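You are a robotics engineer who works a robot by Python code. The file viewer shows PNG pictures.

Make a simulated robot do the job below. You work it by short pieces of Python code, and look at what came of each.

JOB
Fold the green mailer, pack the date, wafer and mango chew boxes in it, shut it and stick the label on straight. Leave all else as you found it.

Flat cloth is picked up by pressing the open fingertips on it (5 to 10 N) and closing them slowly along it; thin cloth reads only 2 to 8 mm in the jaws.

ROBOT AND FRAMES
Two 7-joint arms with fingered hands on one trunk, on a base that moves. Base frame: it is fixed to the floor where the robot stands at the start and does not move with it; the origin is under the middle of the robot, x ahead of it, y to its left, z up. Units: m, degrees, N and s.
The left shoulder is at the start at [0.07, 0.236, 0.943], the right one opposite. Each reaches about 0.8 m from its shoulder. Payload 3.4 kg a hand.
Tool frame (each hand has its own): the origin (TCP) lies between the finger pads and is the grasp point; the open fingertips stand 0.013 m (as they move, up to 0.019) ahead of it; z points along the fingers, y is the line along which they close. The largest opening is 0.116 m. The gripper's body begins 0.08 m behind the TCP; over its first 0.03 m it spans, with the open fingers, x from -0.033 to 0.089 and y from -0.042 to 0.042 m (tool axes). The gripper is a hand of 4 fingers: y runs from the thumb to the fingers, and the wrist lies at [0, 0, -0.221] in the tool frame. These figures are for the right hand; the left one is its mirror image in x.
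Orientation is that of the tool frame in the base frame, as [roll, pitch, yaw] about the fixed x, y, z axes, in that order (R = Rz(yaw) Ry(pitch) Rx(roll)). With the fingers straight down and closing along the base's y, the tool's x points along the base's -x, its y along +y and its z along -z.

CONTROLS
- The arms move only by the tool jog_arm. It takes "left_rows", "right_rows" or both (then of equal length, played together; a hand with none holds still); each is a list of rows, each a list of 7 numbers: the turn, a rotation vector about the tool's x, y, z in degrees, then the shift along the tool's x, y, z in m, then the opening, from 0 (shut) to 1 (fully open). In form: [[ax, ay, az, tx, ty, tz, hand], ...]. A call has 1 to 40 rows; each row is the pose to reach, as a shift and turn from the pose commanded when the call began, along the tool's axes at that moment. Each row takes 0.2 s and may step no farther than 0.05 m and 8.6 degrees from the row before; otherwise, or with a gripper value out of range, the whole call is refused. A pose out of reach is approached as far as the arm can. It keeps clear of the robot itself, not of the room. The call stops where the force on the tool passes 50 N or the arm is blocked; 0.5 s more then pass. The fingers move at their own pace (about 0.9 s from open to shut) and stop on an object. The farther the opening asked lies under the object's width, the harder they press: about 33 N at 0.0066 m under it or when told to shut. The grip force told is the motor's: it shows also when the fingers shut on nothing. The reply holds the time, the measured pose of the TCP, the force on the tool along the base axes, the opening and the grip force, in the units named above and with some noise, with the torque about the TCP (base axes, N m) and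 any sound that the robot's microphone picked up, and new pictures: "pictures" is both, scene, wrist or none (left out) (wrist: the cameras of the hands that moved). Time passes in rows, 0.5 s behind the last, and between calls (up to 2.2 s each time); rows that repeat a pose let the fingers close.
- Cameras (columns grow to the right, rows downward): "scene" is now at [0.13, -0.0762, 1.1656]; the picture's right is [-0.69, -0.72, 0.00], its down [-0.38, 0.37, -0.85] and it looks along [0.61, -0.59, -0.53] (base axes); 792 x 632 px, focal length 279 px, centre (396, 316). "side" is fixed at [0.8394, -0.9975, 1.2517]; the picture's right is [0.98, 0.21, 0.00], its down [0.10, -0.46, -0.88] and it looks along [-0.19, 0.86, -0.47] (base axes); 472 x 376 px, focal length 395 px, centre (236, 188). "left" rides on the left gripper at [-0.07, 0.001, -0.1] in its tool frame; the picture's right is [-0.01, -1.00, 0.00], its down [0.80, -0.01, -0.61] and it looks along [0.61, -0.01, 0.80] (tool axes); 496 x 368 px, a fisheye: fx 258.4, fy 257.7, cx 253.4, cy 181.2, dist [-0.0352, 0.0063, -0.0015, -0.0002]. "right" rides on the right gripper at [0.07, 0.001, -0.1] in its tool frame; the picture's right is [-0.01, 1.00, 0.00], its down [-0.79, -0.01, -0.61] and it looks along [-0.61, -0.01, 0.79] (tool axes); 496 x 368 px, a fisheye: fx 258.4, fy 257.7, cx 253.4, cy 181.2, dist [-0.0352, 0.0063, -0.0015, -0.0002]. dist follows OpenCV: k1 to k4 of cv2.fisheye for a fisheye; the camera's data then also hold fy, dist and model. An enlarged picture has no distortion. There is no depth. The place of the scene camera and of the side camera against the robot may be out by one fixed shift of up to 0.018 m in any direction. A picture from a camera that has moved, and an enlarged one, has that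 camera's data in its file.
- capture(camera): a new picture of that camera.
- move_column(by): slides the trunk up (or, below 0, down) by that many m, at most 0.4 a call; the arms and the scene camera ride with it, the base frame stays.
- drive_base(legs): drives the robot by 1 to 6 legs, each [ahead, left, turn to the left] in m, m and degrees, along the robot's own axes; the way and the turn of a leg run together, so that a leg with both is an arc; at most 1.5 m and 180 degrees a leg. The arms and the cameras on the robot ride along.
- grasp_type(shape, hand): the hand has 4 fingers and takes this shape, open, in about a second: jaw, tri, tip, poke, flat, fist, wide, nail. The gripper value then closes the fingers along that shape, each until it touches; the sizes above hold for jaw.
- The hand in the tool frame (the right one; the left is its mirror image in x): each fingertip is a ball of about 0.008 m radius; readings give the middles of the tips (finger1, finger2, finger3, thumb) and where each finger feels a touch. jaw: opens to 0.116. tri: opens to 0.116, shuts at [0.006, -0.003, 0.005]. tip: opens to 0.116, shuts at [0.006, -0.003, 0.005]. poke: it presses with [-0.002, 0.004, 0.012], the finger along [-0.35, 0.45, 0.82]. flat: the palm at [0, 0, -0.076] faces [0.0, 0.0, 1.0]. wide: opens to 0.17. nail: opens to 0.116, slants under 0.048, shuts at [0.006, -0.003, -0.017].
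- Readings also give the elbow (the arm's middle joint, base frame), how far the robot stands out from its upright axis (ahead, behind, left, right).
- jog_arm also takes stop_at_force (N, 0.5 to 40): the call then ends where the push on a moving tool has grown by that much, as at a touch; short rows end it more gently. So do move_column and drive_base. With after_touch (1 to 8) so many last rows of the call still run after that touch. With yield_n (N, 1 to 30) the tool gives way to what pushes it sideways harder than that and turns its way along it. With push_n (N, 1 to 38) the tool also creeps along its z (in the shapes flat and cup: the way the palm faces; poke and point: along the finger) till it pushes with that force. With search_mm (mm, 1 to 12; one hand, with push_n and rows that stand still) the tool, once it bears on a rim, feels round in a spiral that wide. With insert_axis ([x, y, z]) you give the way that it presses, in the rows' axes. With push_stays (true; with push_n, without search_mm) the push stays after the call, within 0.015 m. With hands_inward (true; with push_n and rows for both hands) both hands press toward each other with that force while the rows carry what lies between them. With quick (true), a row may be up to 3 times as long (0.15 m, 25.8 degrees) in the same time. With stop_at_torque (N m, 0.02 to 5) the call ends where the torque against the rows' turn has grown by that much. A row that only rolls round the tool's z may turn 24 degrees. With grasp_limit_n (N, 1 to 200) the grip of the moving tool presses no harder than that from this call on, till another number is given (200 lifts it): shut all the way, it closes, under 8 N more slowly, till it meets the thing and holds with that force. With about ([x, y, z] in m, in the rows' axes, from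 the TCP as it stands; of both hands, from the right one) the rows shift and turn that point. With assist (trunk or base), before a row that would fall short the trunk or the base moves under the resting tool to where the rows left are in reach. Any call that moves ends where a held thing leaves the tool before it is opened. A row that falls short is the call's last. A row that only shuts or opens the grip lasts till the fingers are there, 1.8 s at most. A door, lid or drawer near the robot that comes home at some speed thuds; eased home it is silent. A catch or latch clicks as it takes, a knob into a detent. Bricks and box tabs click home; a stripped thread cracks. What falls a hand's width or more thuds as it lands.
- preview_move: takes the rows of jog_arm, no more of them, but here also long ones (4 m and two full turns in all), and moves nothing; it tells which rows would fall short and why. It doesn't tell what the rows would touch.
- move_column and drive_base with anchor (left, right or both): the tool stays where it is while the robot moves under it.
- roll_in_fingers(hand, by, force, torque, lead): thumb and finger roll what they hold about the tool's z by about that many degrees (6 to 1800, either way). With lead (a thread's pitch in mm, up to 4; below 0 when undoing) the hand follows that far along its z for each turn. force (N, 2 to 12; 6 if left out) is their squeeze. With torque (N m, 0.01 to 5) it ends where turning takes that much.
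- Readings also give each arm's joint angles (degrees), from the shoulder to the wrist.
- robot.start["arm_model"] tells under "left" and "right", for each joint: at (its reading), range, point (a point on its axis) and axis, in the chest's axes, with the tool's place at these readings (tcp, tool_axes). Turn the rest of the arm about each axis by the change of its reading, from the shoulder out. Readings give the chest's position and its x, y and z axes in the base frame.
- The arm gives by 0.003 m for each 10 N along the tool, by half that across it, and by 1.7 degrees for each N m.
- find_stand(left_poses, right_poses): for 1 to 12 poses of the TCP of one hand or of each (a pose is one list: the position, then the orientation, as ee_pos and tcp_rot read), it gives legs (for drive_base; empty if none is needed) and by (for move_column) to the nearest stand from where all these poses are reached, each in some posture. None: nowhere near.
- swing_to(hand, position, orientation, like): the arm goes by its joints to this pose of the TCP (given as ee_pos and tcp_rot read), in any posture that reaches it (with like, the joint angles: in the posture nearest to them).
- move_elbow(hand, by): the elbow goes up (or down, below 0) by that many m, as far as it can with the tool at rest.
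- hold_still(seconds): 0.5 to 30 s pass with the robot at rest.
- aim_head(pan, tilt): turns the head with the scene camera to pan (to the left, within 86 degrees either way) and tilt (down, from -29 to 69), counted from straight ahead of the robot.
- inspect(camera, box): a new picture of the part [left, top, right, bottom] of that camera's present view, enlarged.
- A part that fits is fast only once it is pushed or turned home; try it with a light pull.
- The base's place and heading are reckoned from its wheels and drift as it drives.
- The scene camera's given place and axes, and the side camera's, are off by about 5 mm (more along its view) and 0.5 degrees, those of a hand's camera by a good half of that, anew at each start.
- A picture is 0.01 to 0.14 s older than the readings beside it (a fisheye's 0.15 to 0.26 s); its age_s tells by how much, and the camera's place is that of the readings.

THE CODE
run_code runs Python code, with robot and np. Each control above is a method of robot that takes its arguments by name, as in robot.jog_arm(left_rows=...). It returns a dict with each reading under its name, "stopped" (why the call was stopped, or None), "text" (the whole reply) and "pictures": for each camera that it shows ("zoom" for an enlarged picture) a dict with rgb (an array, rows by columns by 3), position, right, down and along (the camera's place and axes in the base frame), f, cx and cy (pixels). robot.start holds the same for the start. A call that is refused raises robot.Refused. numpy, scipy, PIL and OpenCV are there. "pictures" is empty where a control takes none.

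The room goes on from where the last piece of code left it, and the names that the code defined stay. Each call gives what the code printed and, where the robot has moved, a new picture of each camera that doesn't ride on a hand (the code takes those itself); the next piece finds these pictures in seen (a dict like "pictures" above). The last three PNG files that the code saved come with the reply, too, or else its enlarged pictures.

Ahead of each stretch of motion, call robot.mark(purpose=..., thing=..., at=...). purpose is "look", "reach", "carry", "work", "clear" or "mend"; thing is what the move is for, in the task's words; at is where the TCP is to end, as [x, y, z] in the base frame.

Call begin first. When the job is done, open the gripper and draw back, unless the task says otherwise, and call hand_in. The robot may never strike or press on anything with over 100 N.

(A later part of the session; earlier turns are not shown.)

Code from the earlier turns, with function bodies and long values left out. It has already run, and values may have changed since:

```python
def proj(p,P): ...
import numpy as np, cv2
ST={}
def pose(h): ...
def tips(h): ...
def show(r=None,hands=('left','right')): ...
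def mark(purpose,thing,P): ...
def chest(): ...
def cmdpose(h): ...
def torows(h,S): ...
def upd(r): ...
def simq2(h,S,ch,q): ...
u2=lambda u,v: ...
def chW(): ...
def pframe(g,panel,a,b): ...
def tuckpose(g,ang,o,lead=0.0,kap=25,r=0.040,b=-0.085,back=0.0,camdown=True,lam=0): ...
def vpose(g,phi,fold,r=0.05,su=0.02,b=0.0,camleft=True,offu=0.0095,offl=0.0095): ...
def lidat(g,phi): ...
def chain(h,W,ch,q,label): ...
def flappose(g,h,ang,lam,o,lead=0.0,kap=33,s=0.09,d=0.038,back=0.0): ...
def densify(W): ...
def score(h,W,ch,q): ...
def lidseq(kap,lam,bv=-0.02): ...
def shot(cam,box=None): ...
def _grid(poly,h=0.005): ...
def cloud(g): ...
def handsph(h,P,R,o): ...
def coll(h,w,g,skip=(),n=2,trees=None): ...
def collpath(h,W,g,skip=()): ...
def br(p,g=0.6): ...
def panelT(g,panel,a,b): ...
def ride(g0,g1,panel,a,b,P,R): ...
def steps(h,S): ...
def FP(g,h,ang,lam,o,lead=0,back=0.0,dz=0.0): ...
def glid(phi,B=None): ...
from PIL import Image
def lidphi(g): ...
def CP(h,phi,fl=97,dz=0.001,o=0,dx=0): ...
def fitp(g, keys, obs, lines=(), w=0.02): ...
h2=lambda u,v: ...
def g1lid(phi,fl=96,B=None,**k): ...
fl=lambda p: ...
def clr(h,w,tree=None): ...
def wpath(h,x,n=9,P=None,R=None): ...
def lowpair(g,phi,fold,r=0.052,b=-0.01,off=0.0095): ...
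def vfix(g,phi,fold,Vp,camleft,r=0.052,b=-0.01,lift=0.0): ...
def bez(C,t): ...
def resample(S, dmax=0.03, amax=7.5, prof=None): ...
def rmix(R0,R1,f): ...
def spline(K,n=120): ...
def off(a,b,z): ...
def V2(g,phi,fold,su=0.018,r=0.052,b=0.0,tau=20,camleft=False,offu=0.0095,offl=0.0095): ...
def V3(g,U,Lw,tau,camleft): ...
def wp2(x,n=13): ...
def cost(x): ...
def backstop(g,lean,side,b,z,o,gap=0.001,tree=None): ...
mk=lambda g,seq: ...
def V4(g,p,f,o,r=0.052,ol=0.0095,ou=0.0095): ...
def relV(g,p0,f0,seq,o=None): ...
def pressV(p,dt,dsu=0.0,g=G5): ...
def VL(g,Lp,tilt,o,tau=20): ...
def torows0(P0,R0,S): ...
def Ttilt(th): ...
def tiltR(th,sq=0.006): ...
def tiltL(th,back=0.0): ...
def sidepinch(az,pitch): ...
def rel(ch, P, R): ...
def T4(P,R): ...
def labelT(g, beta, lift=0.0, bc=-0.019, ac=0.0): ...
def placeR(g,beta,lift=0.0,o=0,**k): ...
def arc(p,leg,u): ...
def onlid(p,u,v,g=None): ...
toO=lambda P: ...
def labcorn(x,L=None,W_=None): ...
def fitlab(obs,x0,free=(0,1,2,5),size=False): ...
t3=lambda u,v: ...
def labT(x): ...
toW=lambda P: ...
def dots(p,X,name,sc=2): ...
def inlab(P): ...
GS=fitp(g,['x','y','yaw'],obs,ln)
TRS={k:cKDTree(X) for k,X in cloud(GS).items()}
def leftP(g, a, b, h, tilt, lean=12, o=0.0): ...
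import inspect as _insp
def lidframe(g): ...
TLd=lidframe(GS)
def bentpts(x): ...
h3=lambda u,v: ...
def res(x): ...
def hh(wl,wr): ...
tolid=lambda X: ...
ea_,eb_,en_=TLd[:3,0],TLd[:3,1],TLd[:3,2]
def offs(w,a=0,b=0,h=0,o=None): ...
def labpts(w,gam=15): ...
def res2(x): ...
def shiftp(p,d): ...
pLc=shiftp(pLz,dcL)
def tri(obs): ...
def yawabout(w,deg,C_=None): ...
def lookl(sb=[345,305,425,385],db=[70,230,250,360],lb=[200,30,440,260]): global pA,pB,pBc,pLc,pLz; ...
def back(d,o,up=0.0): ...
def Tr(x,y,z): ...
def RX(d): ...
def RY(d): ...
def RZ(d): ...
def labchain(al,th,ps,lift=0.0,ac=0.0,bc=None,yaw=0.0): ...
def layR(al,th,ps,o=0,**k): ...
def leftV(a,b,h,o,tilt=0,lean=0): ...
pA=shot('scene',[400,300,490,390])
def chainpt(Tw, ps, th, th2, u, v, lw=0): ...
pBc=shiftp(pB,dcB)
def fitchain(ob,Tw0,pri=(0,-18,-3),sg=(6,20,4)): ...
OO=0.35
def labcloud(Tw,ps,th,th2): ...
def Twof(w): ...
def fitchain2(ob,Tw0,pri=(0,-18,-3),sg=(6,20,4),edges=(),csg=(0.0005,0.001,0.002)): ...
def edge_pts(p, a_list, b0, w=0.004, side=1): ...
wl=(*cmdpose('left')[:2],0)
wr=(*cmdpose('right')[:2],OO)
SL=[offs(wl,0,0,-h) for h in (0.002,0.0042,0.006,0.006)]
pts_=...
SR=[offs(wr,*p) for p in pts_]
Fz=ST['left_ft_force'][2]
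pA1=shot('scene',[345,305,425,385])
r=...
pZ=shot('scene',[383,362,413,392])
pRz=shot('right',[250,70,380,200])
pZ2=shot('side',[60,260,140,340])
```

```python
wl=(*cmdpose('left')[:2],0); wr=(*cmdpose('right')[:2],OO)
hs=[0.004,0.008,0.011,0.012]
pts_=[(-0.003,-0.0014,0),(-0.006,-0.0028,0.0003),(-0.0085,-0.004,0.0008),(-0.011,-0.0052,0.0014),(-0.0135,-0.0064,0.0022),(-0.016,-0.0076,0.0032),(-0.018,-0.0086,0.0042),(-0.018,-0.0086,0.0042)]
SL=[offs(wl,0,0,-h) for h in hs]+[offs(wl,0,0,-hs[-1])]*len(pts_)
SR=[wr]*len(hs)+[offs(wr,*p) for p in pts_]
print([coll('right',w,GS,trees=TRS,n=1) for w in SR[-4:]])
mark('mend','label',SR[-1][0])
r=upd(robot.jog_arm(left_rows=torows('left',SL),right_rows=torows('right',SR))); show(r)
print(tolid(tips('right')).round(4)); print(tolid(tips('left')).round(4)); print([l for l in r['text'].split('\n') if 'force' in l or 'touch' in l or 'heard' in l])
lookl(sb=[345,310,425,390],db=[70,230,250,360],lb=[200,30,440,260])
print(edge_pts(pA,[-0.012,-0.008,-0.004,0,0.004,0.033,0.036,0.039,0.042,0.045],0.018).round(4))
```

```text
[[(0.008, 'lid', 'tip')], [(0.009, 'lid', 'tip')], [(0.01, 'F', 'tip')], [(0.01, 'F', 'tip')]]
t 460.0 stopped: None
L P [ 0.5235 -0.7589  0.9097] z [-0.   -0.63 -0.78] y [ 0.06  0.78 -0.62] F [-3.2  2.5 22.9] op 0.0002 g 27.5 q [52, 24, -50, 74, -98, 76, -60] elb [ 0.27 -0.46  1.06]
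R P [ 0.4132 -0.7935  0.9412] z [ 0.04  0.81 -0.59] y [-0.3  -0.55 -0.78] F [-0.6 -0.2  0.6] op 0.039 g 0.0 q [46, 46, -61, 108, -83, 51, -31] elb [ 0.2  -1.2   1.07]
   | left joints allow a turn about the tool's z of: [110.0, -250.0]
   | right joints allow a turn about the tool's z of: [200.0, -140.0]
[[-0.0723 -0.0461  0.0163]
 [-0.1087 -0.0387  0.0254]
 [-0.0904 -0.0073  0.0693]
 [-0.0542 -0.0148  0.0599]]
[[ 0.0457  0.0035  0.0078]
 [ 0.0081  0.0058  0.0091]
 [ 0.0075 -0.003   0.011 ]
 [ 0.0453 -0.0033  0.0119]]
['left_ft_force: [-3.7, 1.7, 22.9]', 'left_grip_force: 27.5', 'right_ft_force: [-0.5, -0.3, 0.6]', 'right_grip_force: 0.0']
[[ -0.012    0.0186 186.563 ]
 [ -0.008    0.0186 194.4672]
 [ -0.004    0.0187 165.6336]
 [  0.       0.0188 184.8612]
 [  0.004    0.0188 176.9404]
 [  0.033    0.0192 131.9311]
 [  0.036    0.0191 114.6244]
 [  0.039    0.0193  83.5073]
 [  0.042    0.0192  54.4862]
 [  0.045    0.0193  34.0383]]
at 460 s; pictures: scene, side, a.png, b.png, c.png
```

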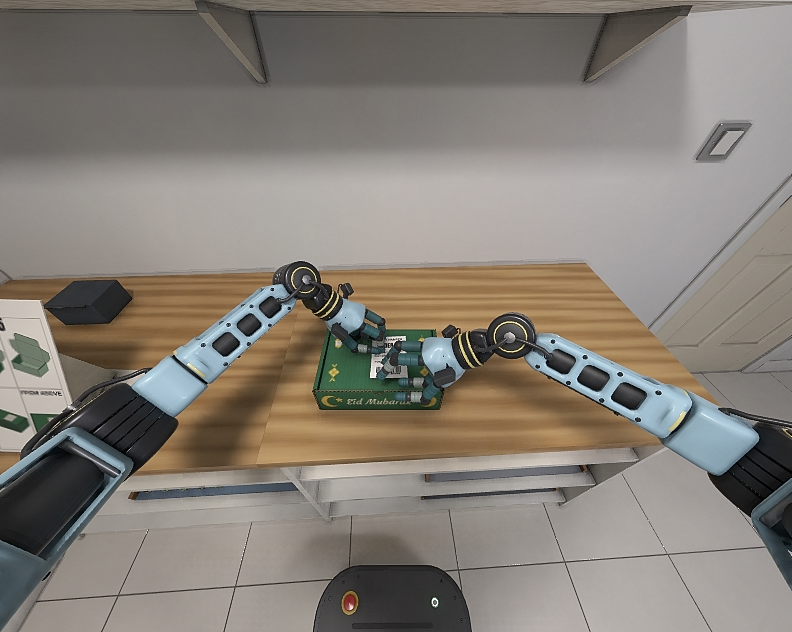

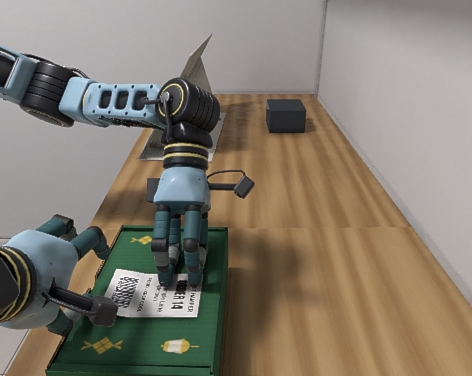

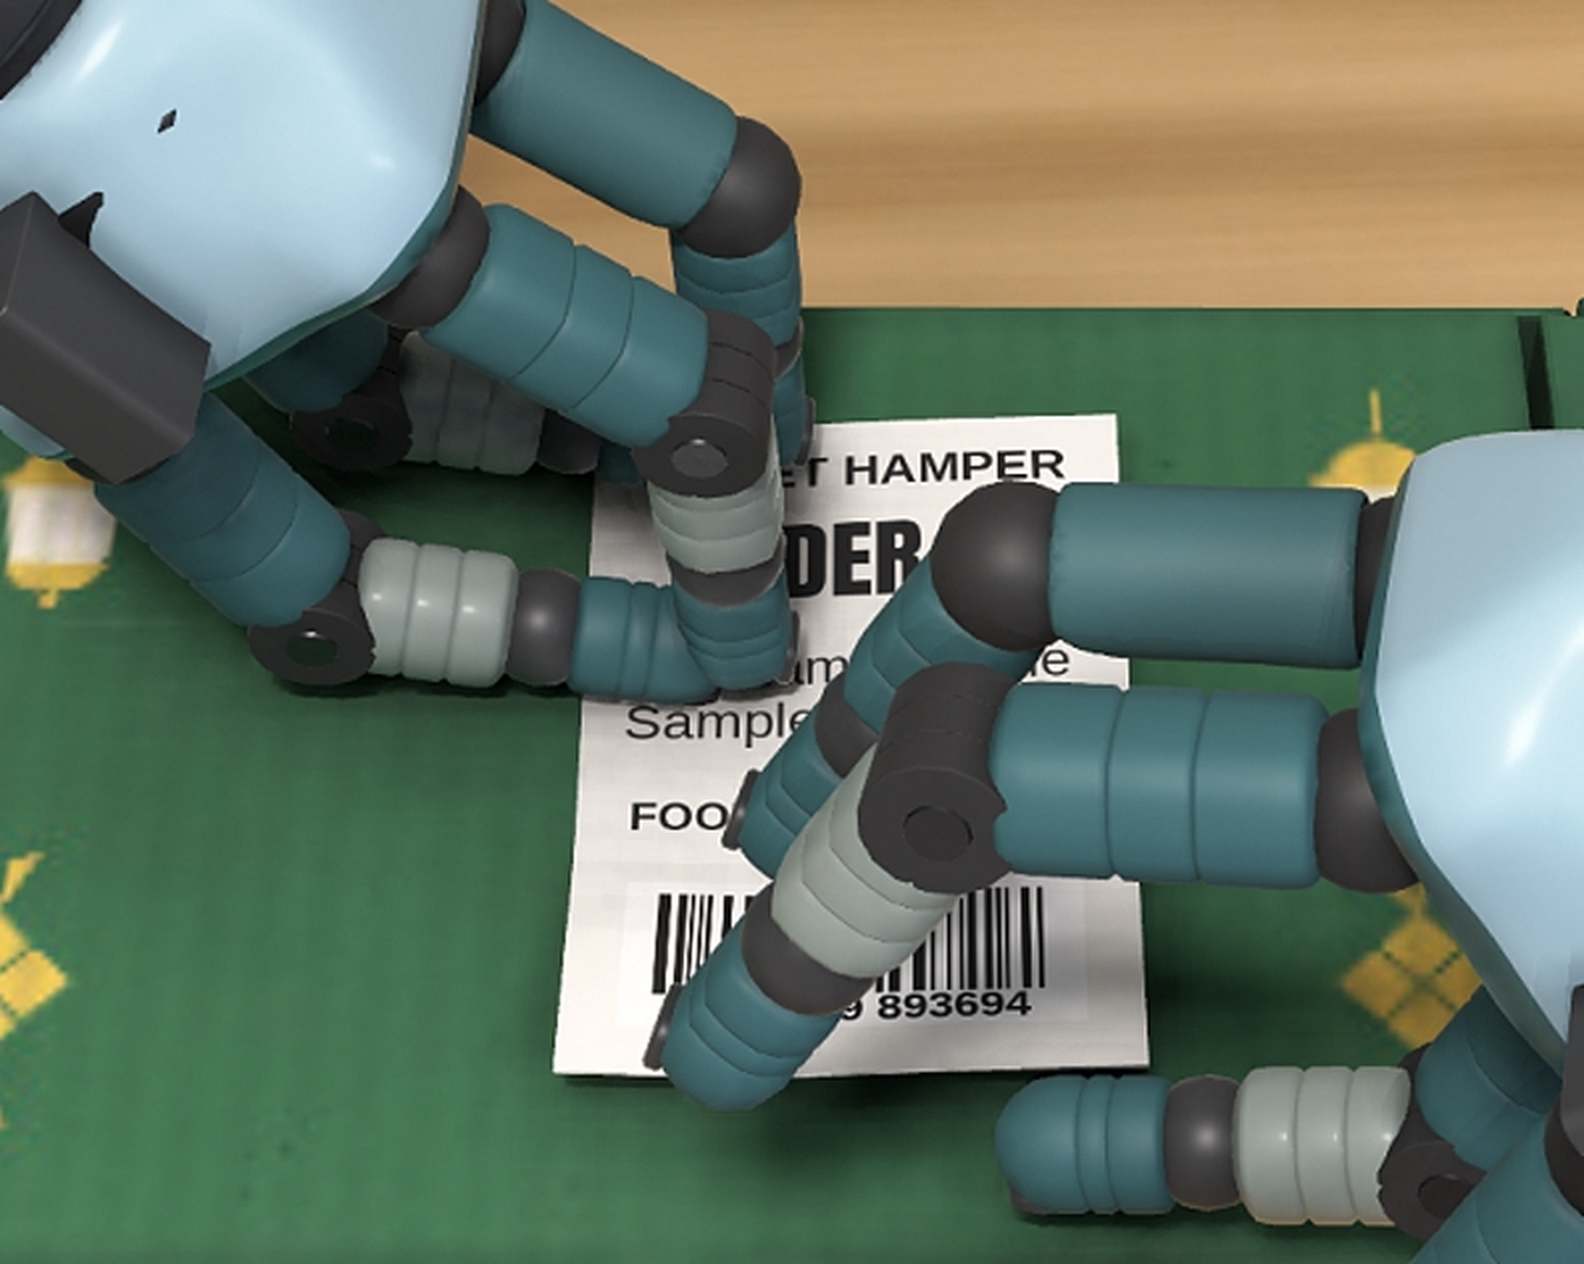

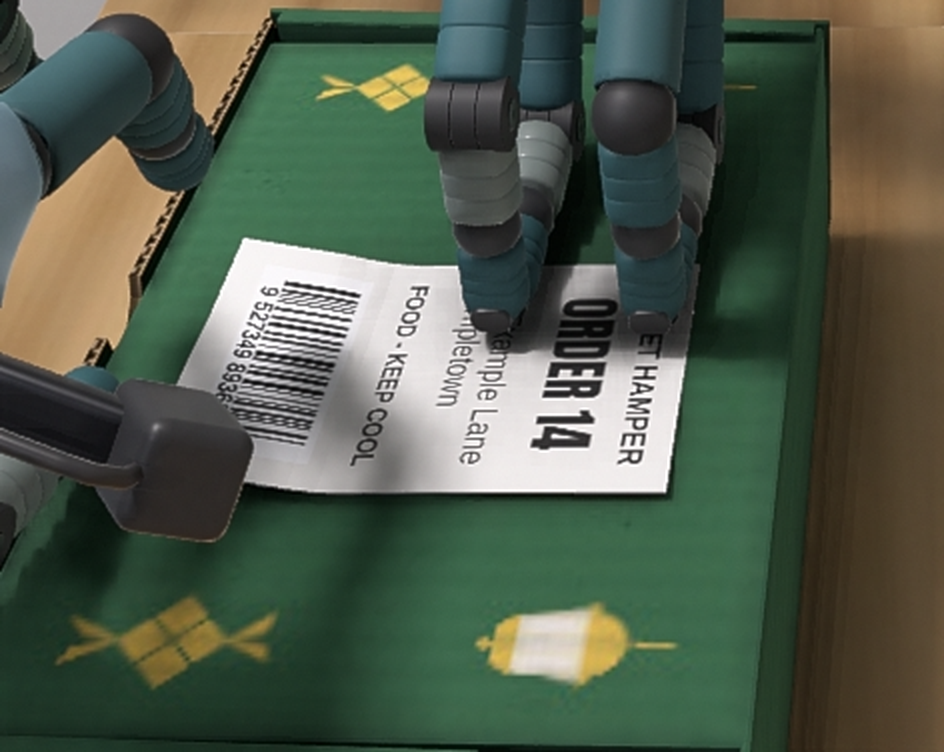

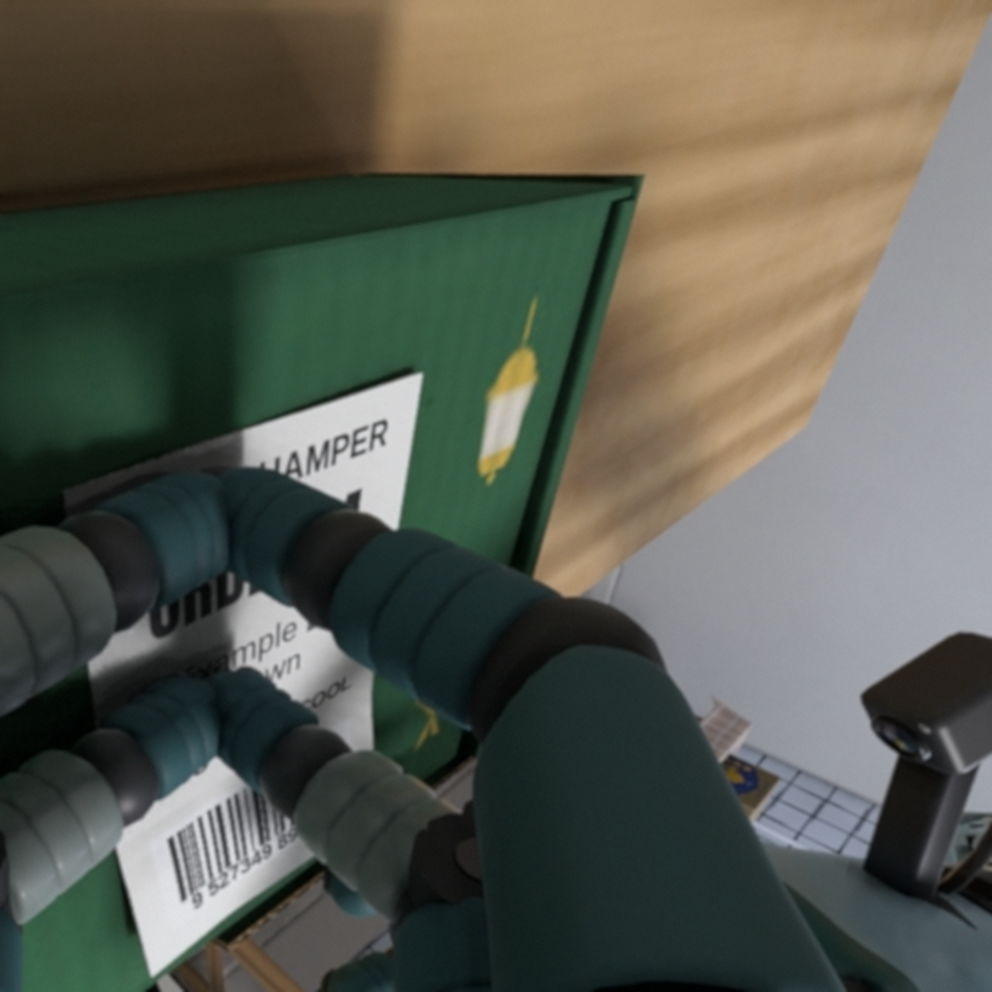

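```python
print('corners',onlid(pA,*h2(1116,414))[1].round(4),onlid(pBc,*h2(699,265))[1].round(4),onlid(pBc,*h2(668,492))[1].round(4))
wl=(*cmdpose('left')[:2],0); wr=(*cmdpose('right')[:2],OO); zt=wr[1][:,2]
print(tolid(wl[0]).round(4),tolid(pose('left')[0]).round(4))
LA,LB=-0.0005,-0.0193   # label centre
V1=leftV(LA+0.0193,LB,0.0125,0)
KL=[offs(wl,0,0,0.016),leftP(GS,0.025,-0.003,0.017,29),leftV(LA+0.021,LB+0.005,0.019,0,10),V1]
SL=[offs(wl,0,0,0.006),offs(wl,0,0,0.012),offs(wl,0,0,0.016)]+resample(spline(KL),0.02,7)
Rest=(wr[0]-zt*0.10+en_*0.035-ea_*0.01,wr[1],0.7)
dr=spline([wr,(wr[0]-zt*0.02+en_*0.008,wr[1],0.37),(wr[0]-zt*0.06+en_*0.022-ea_*0.004,wr[1],0.5),Rest]); n=len(SL)
tr=np.clip(np.arange(1,n+1)/(n-2),0,1); SR=[dr[int(round(t*119))] for t in tr]
for a,b in zip(SL,SR): print(hh(a,b),coll('left',a,GS,trees=TRS,n=1),coll('right',b,GS,trees=TRS,n=1))
qL=np.array(ST['left_joint angles'],float); qR=np.array(ST['right_joint angles'],float)
print(simq2('left',SL,chest(),qL)[-1],simq2('right',SR,chest(),qR)[-1])
```

```text
corners [ 0.0592 -0.0571] [0.057  0.0202] [ 0.0589 -0.0551]
[[0.0276 0.003  0.005 ]] [[0.0273 0.0052 0.0108]]
(0.044, 'knuckle', 'tip') [(-0.006, 'lid', 'tip')] [(0.016, 'F', 'tip')]
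(0.047, 'knuckle', 'tip') [(0.0, 'lid', 'tip')] [(0.025, 'F', 'tip')]
(0.055, 'knuckle', 'tip') [(0.004, 'lid', 'tip')] [(0.037, 'F', 'tip')]
(0.06, 'knuckle', 'tip') [(0.008, 'lid', 'tip')] [(0.049, 'F', 'tip')]
(0.068, 'prox', 'tip') [(0.01, 'lid', 'tip')] [(0.06, 'F', 'tip')]
(0.075, 'palm', 'tip') [(0.01, 'lid', 'tip')] [(0.071, 'F', 'tip')]
(0.075, 'palm', 'tip') [(0.01, 'lid', 'tip')] [(0.081, 'oR', 'tip')]
(0.064, 'palm', 'tip') [(0.009, 'lid', 'tip')] [(0.081, 'oR', 'tip')]
(0.05, 'block', 'tip') [(0.005, 'lid', 'tip')] [(0.081, 'oR', 'tip')]
(array([  69.0957,    5.0178,  -69.5518,   64.0989, -118.2746,   95.527 ,  -36.4172]), np.float64(1.3085675521288632e-06), np.float64(0.0004989293909015066)) (array([ 48.2143,  62.4851, -49.9541, 117.3627, -67.1848,  59.7154, -32.7942]), np.float64(7.181684795623143e-15), np.float64(3.740988761543019e-12))
at 460 s; pictures: none, as the robot has not moved
```

```python
mark('reach','label',V1[0])
r=upd(robot.jog_arm(left_rows=torows('left',SL),right_rows=torows('right',SR))); show(r)
print(tolid(tips('left')).round(4)); print([l for l in r['text'].split('\n') if 'force' in l or 'touch' in l or 'heard' in l])
lookl(sb=[345,310,425,390],db=[70,230,250,360],lb=[130,30,380,280])
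print(edge_pts(pA,[-0.012,-0.008,-0.004,0,0.004,0.033,0.036,0.039,0.042,0.045],0.018).round(4))
```

```text
t 463.0 stopped: None
L P [ 0.516  -0.7822  0.9135] z [ 0.03  0.01 -1.  ] y [0.01 1.   0.01] F [-0.1  0.3  4.3] op 0.0002 g 28.3 q [70, 6, -71, 65, -117, 96, -36] elb [ 0.31 -0.55  1.12]
R P [ 0.3988 -0.8739  1.0371] z [ 0.04  0.81 -0.59] y [-0.3  -0.55 -0.78] F [-0.3  0.5  0.5] op 0.0815 g 0.0 q [48, 63, -50, 119, -68, 60, -32] elb [ 0.16 -1.25  1.12]
   | left joints allow a turn about the tool's z of: [140.0, -220.0]
   | right joints allow a turn about the tool's z of: [210.0, -140.0]
[[ 0.0387 -0.0156  0.0111]
 [ 0.0008 -0.0165  0.013 ]
 [ 0.0017 -0.0253  0.011 ]
 [ 0.0386 -0.0247  0.0105]]
['left_ft_force: [-0.2, 0.3, 4.3]', 'left_grip_force: 28.3', 'right_ft_force: [-0.4, 0.4, 0.5]', 'right_grip_force: 0.0']
[[ -0.012    0.0186 198.0724]
 [ -0.008    0.0187 197.2594]
 [ -0.004    0.0187 199.1328]
 [  0.       0.0187 184.8519]
 [  0.004    0.0189 201.2928]
 [  0.033    0.0159  25.4736]
 [  0.036    0.0149   5.4358]
 [  0.039    0.0168   1.7786]
 [  0.042    0.0198   1.055 ]
 [  0.045    0.018    2.3082]]
at 463 s; pictures: scene, side, a.png, b.png, c.png
```

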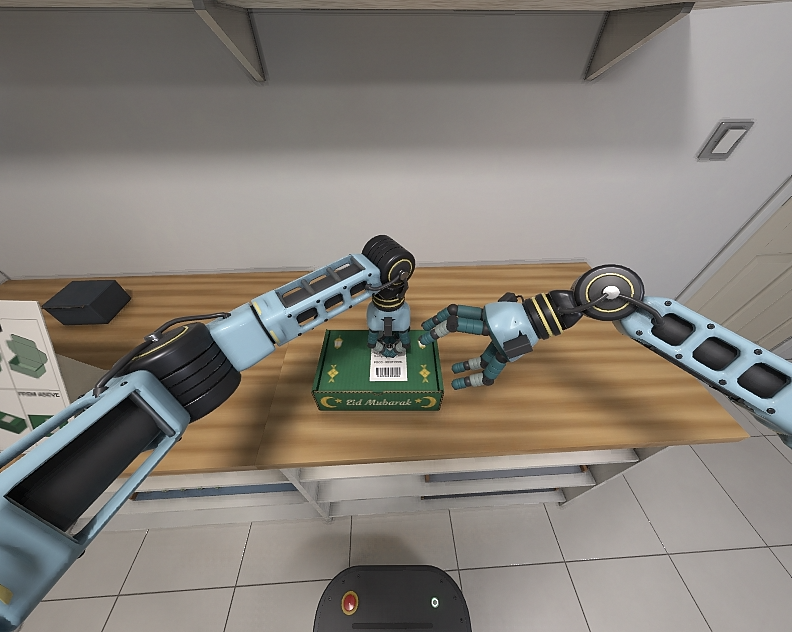

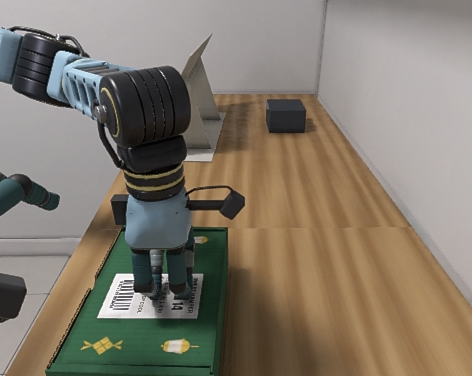

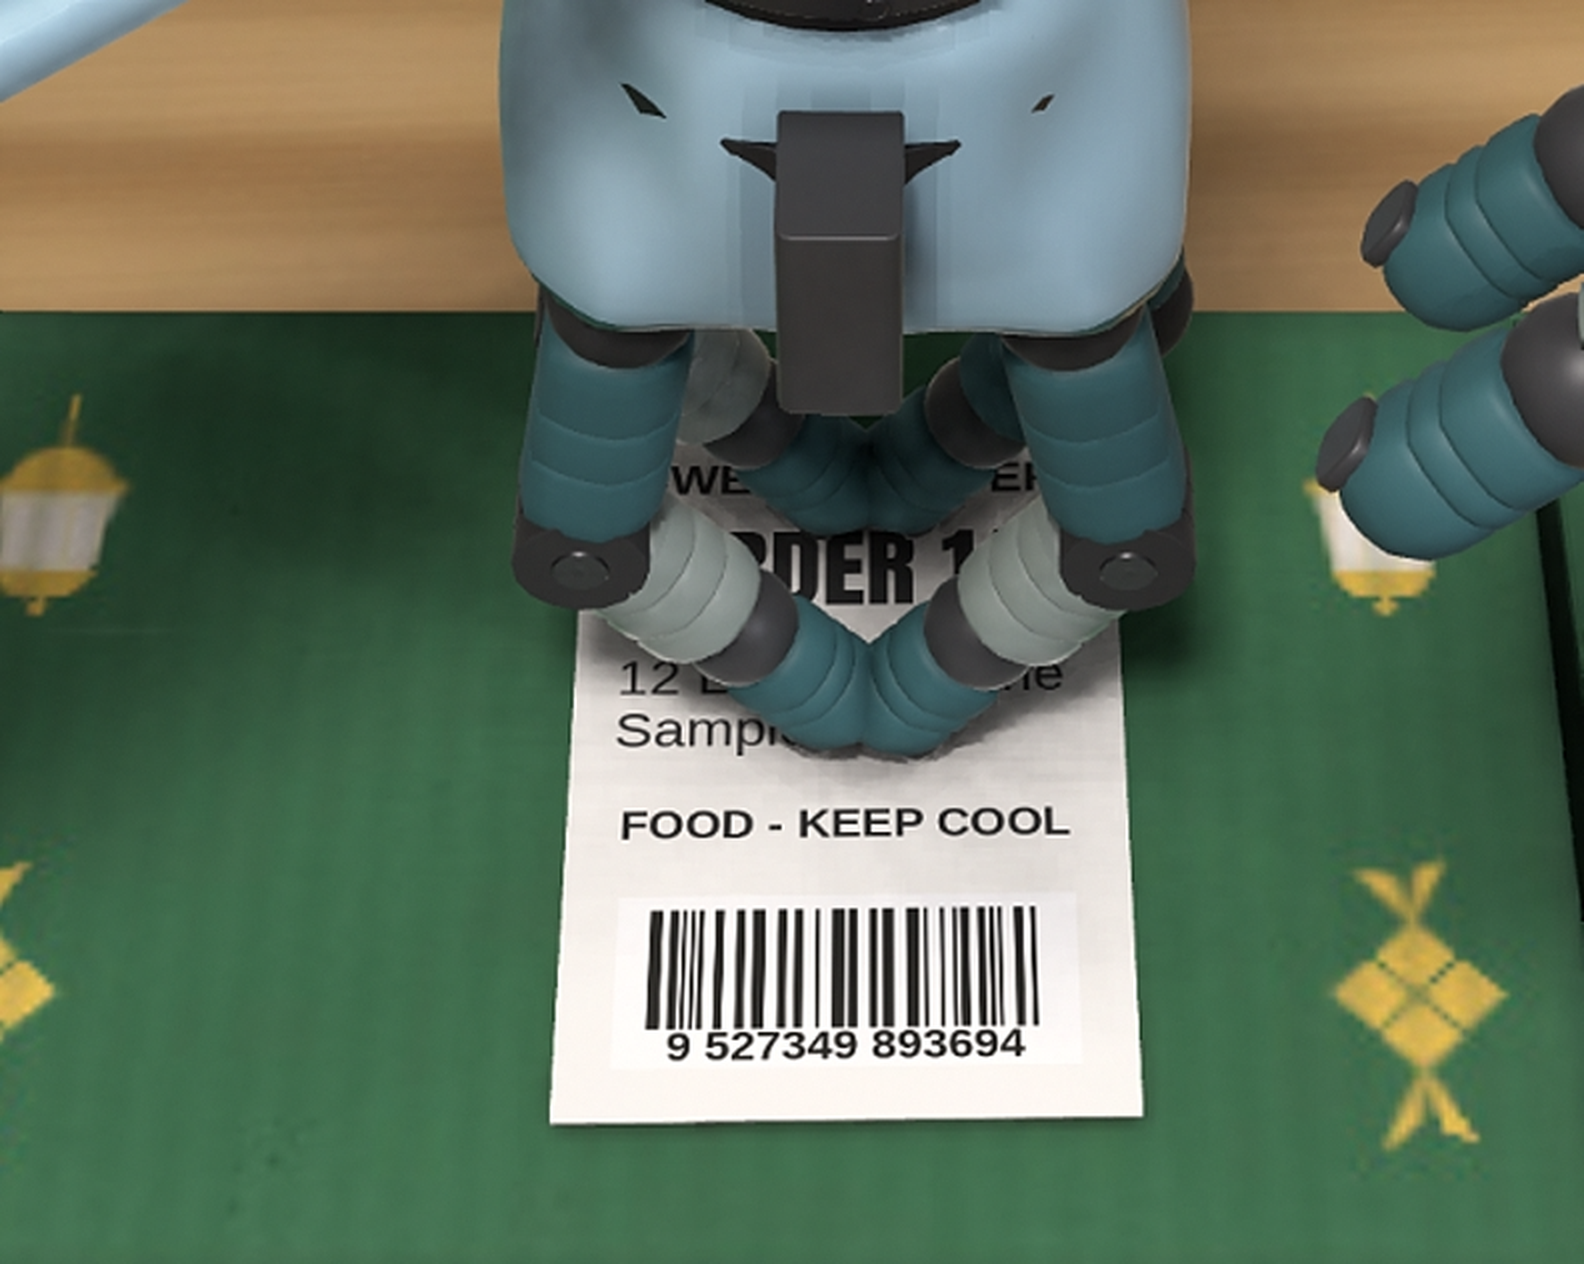

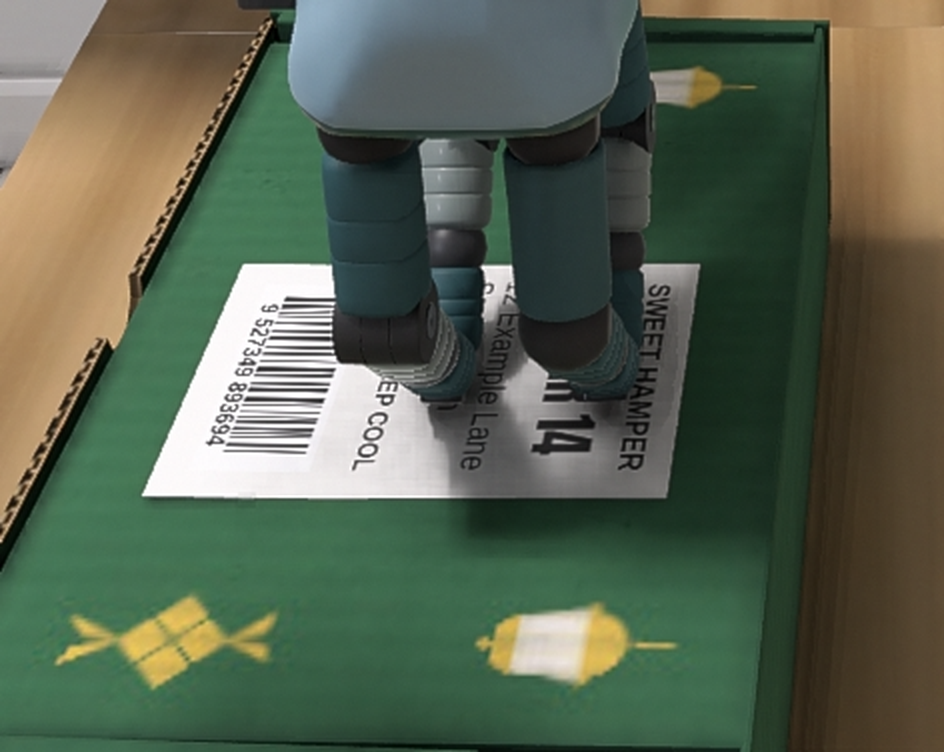

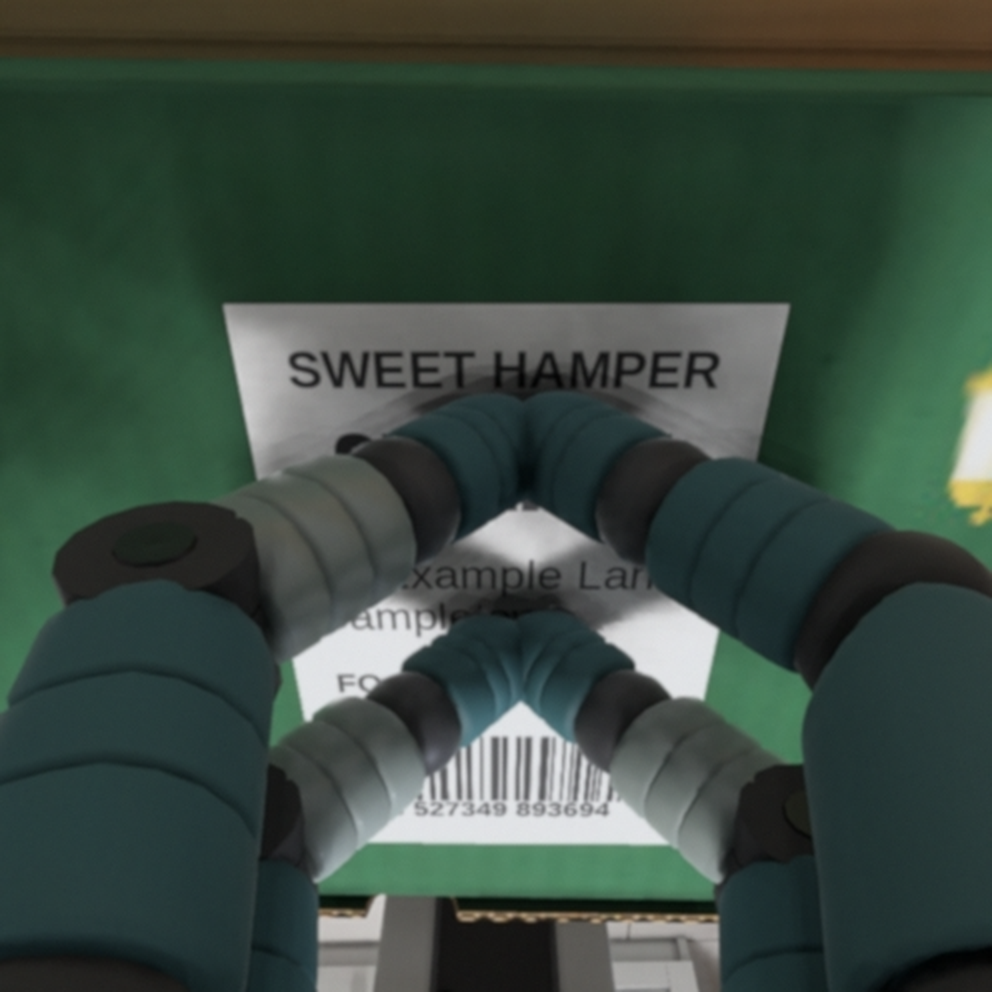

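```python
def labrep(sc,sd):
    A=[onlid(pA,*h2(*uv))[1] for uv in sc]; B=[onlid(pBc,*h2(*uv))[1] for uv in sd]
    print('scene',np.round(A,4).tolist()); print('side',np.round(B,4).tolist())
labrep([(550,1124),(1143,1116)],[(241,265),(700,264),(667,497),(142,496)])
print(edge_pts(pA,[-0.055,-0.045,-0.03,-0.015,0,0.015],0.018)[:,1].round(5),edge_pts(pA,[-0.055,-0.045,-0.03,-0.015,0,0.015],-0.058,side=-1)[:,1].round(5))
wl=(*cmdpose('left')[:2],0)
SL=[offs(wl,0,0,0,o) for o in (0,0,0,0,0.07,0.14,0.21,0.28,0.35,0.40,0.40)]
mark('work','label',wl[0])
r=upd(robot.jog_arm(left_rows=torows('left',SL),push_n=12)); show(r,('left',))
print(tolid(tips('left')).round(4)); print(r['text'])
lookl(sb=[345,310,425,390],db=[70,230,250,360],lb=[130,30,380,280])
print(edge_pts(pA,[-0.055,-0.045,-0.03,-0.015,0,0.015],0.018)[:,1].round(5),edge_pts(pA,[-0.055,-0.045,-0.03,-0.015,0,0.015],-0.058,side=-1)[:,1].round(5))
```

```text
scene [[-0.0576, 0.0181], [-0.0564, -0.0584]]
side [[-0.0599, 0.0197], [0.0572, 0.0206], [0.0588, -0.0565], [-0.0577, -0.0576]]
[0.0182 0.0183 0.0184 0.0186 0.0187 0.0189] [-0.0585 -0.0583 -0.0581 -0.0579 -0.0577 -0.0575]
t 467.6 stopped: None
L P [ 0.5166 -0.7827  0.9099] z [ 0.03  0.01 -1.  ] y [0.01 1.   0.01] F [-0.7  1.9 10.7] op 0.0303 g 0.0 q [69, 6, -71, 66, -118, 95, -35] elb [ 0.31 -0.55  1.11]
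   | left_mean force: [-0.01, 0.36, 7.05]
   | left_touch: [-, [0.0229, 0.0152, 0.0102], [0.0193, -0.0142, 0.0098], [-0.0188, -0.0181, 0.0105]]
   | right_mean force: [-0.02, 0.07, 0.0]
   | left joints allow a turn about the tool's z of: [140.0, -220.0]
[[ 0.0394 -0.0074  0.0115]
 [ 0.0018 -0.0044  0.0107]
 [ 0.0014 -0.0324  0.0095]
 [ 0.0383 -0.0356  0.0099]]
clock: 467.6
left_ee_pos: [0.689, -0.6363, 0.9099]
left_tcp_rot: [179.5, 1.9, -166.8]
left_ft_force: [-1.1, 1.7, 10.7]
left_mean force: [-0.01, 0.36, 7.05]
left_moment: [-0.11, -0.1, 0.04]
left_opening: 0.0303
left_grip_force: 0.0
left_shape: jaw
left_fingertips: [[-0.0187, 0.0113, -0.0002], [0.0189, 0.0143, 0.0006], [0.0193, -0.0137, 0.0015], [-0.0176, -0.0169, 0.0011]]
left_touch: [-, [0.0229, 0.0152, 0.0102], [0.0193, -0.0142, 0.0098], [-0.0188, -0.0181, 0.0105]]
left_joint angles: [69.3, 6.1, -71.0, 65.7, -117.6, 94.9, -35.4]
left_elbow: [0.4344, -0.4592, 1.1128]
right_ee_pos: [0.5959, -0.7529, 1.0358]
right_tcp_rot: [-127.0, 12.8, 1.9]
right_ft_force: [0.3, 0.6, 0.5]
right_mean force: [-0.02, 0.07, 0.0]
right_moment: [0.03, 0.02, 0.0]
right_opening: 0.0815
right_grip_force: 0.0
right_shape: jaw
right_fingertips: [[0.0194, 0.048, 0.0051], [-0.0196, 0.0498, 0.0047], [-0.019, -0.0481, 0.0046], [0.0193, -0.0481, 0.0054]]
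right_joint angles: [48.2, 62.7, -49.5, 118.6, -67.6, 59.6, -31.8]
right_elbow: [0.4595, -1.1786, 1.1174]
left joints allow a turn about the tool's z of: [140.0, -220.0]
trunk travel left (down, up): [-0.71, 0.23]
robot x, y, heading: [0.1681, -0.7669, 13.0]
stands out: [0.628, 0.263, 0.311, 0.545]
chest position: [0.1722, -0.7647, 1.2033]
chest axes: [[0.9735, 0.2285, -0.0031], [-0.2285, 0.9735, 0.0008], [0.0032, -0.0001, 1.0]]
head pan, tilt: [0.0, 45.1]
[0.0183 0.0184 0.0186 0.0186 0.0189 0.0216] [-0.0584 -0.0583 -0.0581 -0.0578 -0.0576 -0.0578]
at 468 s; pictures: scene, side, a.png, b.png, c.png
```

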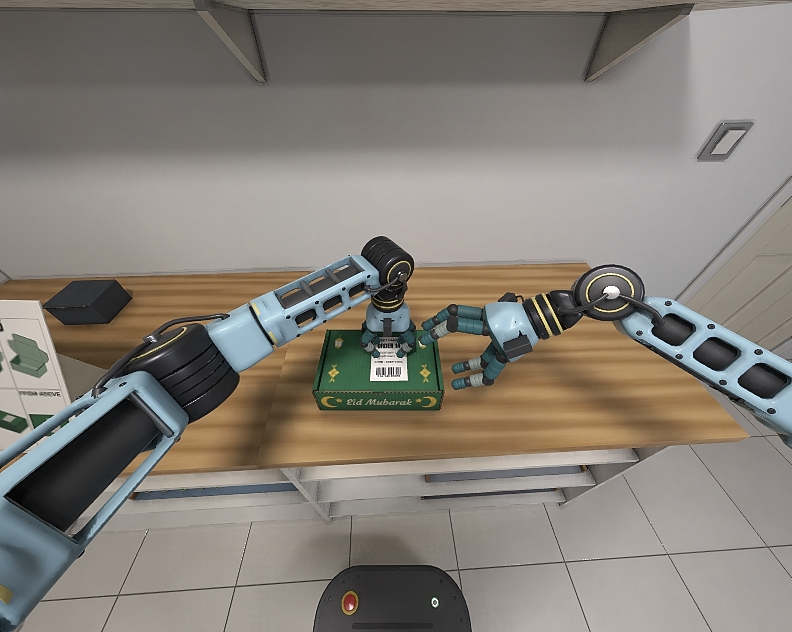

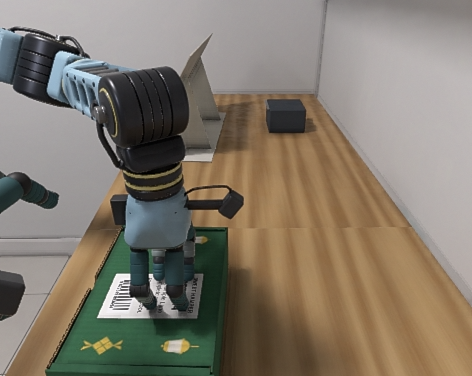

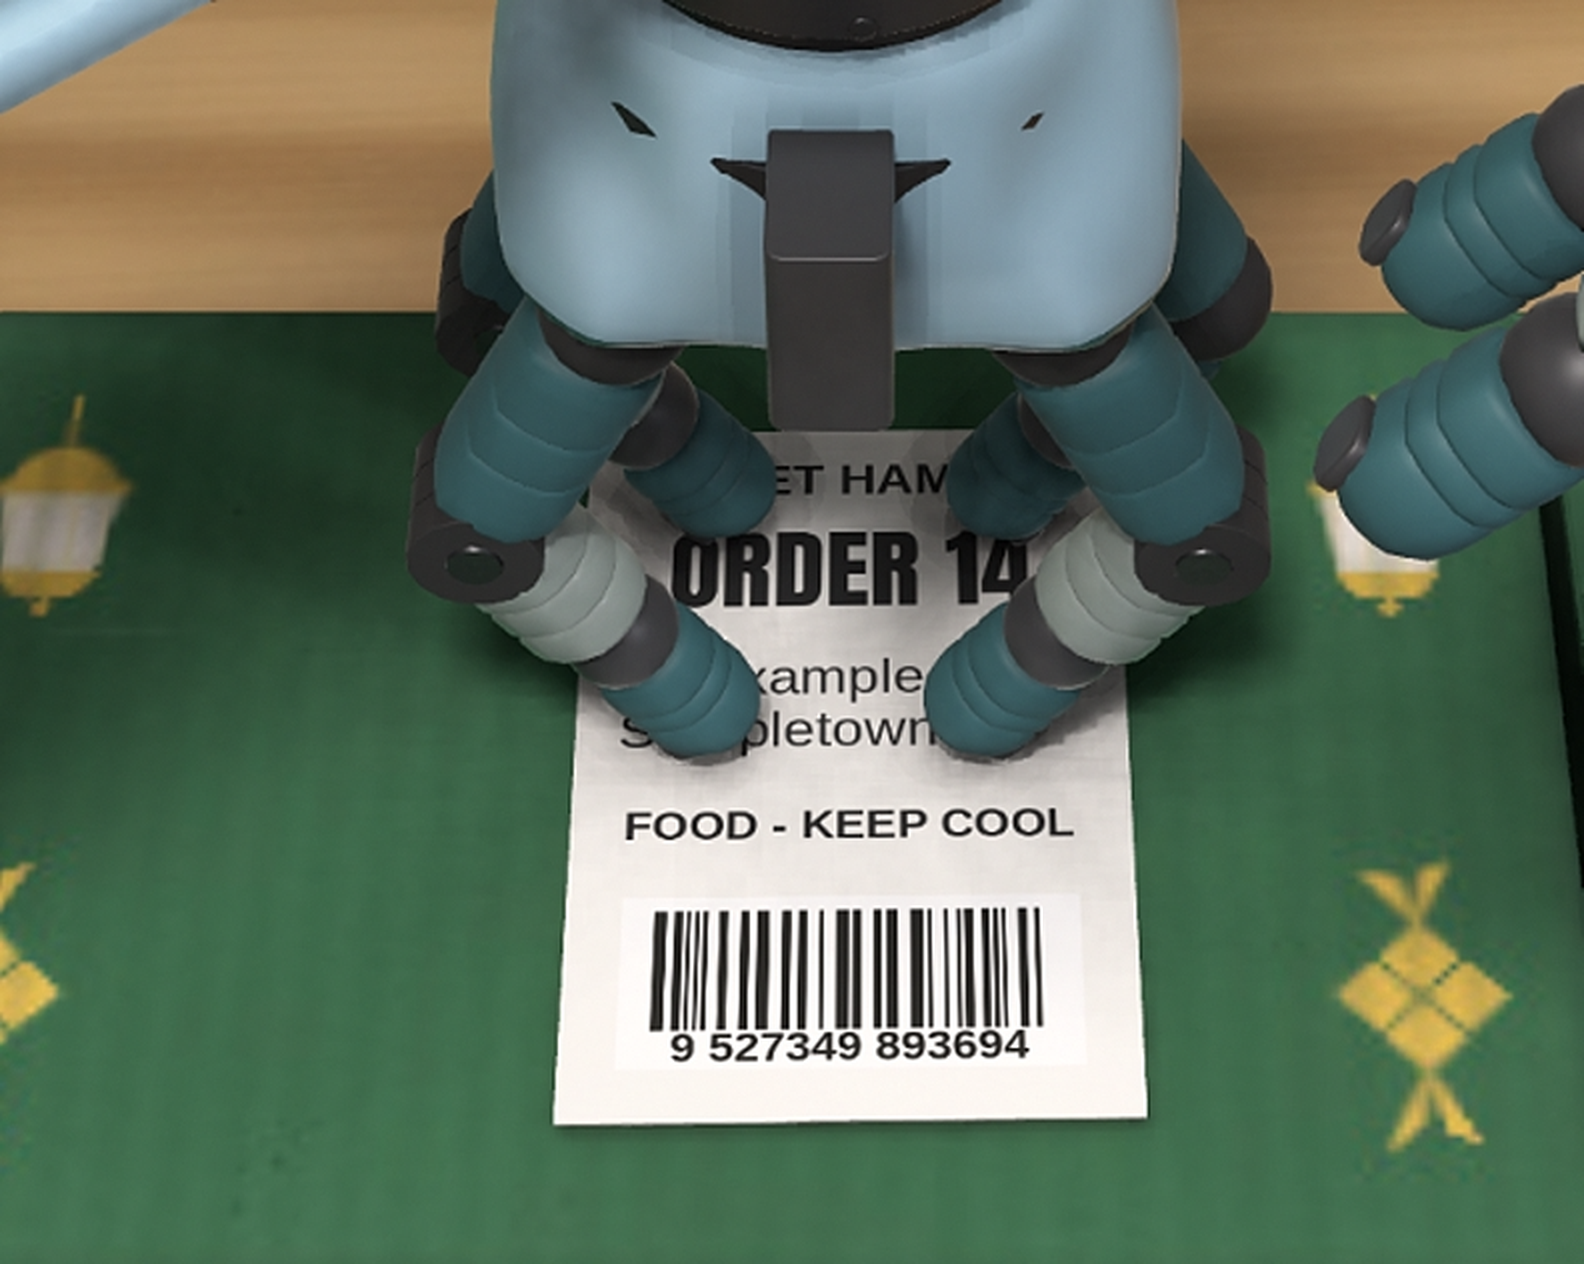

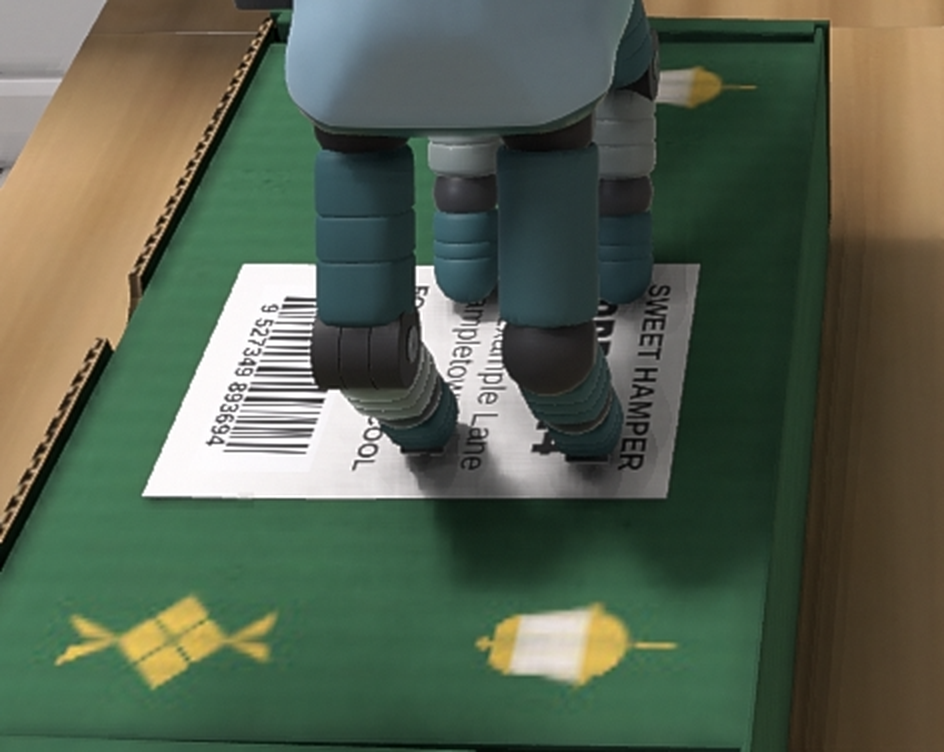

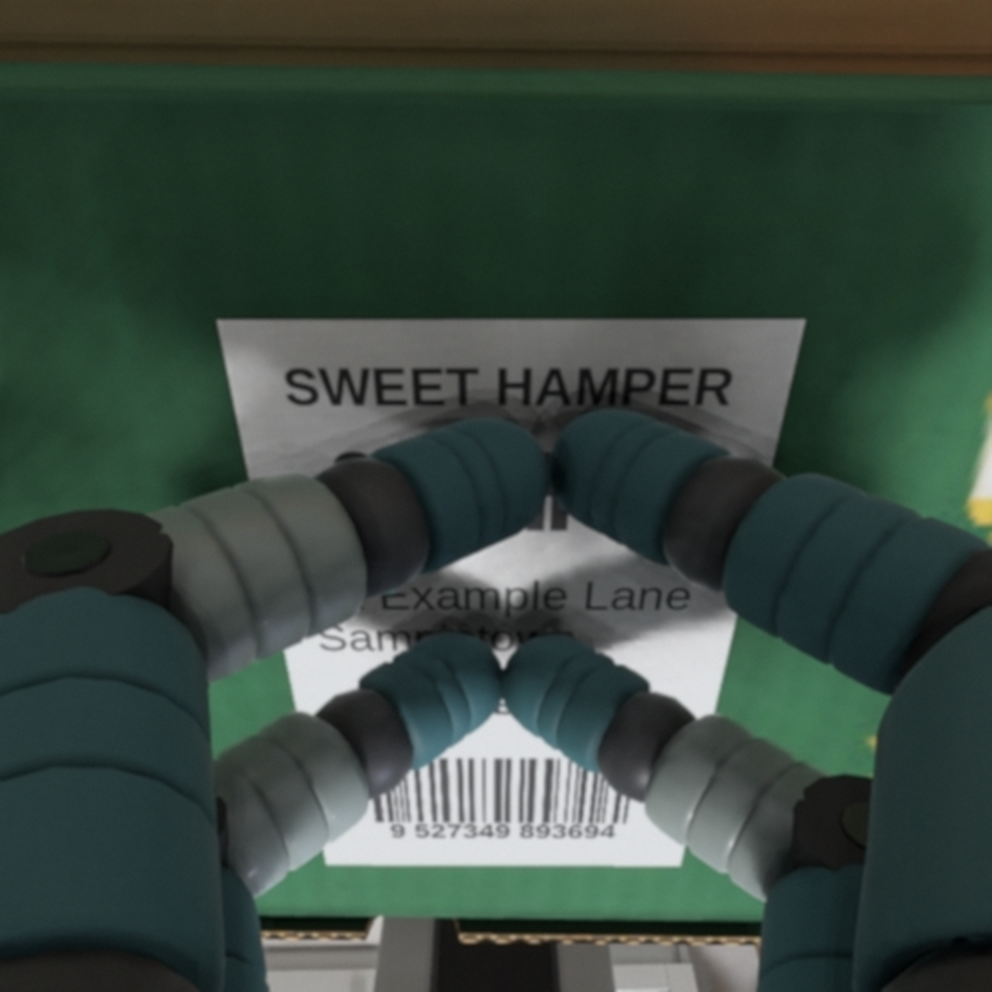

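```python
wl=(*cmdpose('left')[:2],0.40); print(tolid(wl[0]).round(4),tolid(pose('left')[0]).round(4))
SL=[offs(wl,-a,0,0) for a in (0.004,0.009,0.015)]
mark('work','label',SL[-1][0])
r=upd(robot.jog_arm(left_rows=torows('left',SL),push_n=12)); show(r,('left',))
print(tolid(tips('left')).round(4))
lookl(sb=[345,310,425,390],db=[70,230,250,360],lb=[130,30,380,280])
print(edge_pts(pA,[-0.055,-0.045,-0.03],0.018)[:,1].round(5),edge_pts(pA,[-0.055,-0.045,-0.03],-0.058,side=-1)[:,1].round(5))
```

```text
[[ 0.0208 -0.019   0.008 ]] [[ 0.0207 -0.0187  0.0112]]
t 468.9 stopped: None
L P [ 0.5011 -0.7855  0.9116] z [ 0.03  0.   -1.  ] y [0.01 1.   0.  ] F [ 1.8 -4.5 10.8] op 0.0485 g 22.5 q [68, 8, -71, 71, -117, 96, -32] elb [ 0.31 -0.54  1.11]
   | left_touch: [-, [0.0199, 0.0362, 0.0136], [0.02, -0.0364, 0.0144], [-0.0162, -0.0356, 0.0141]]
   | left joints allow a turn about the tool's z of: [140.0, -220.0]
[[ 0.024   0.0061  0.0099]
 [-0.0144  0.0116  0.0092]
 [-0.0141 -0.0561  0.0077]
 [ 0.0249 -0.0548  0.0082]]
[0.0181 0.0181 0.0182] [-0.0586 -0.0585 -0.0582]
at 469 s; pictures: scene, side, a.png, b.png, c.png
```

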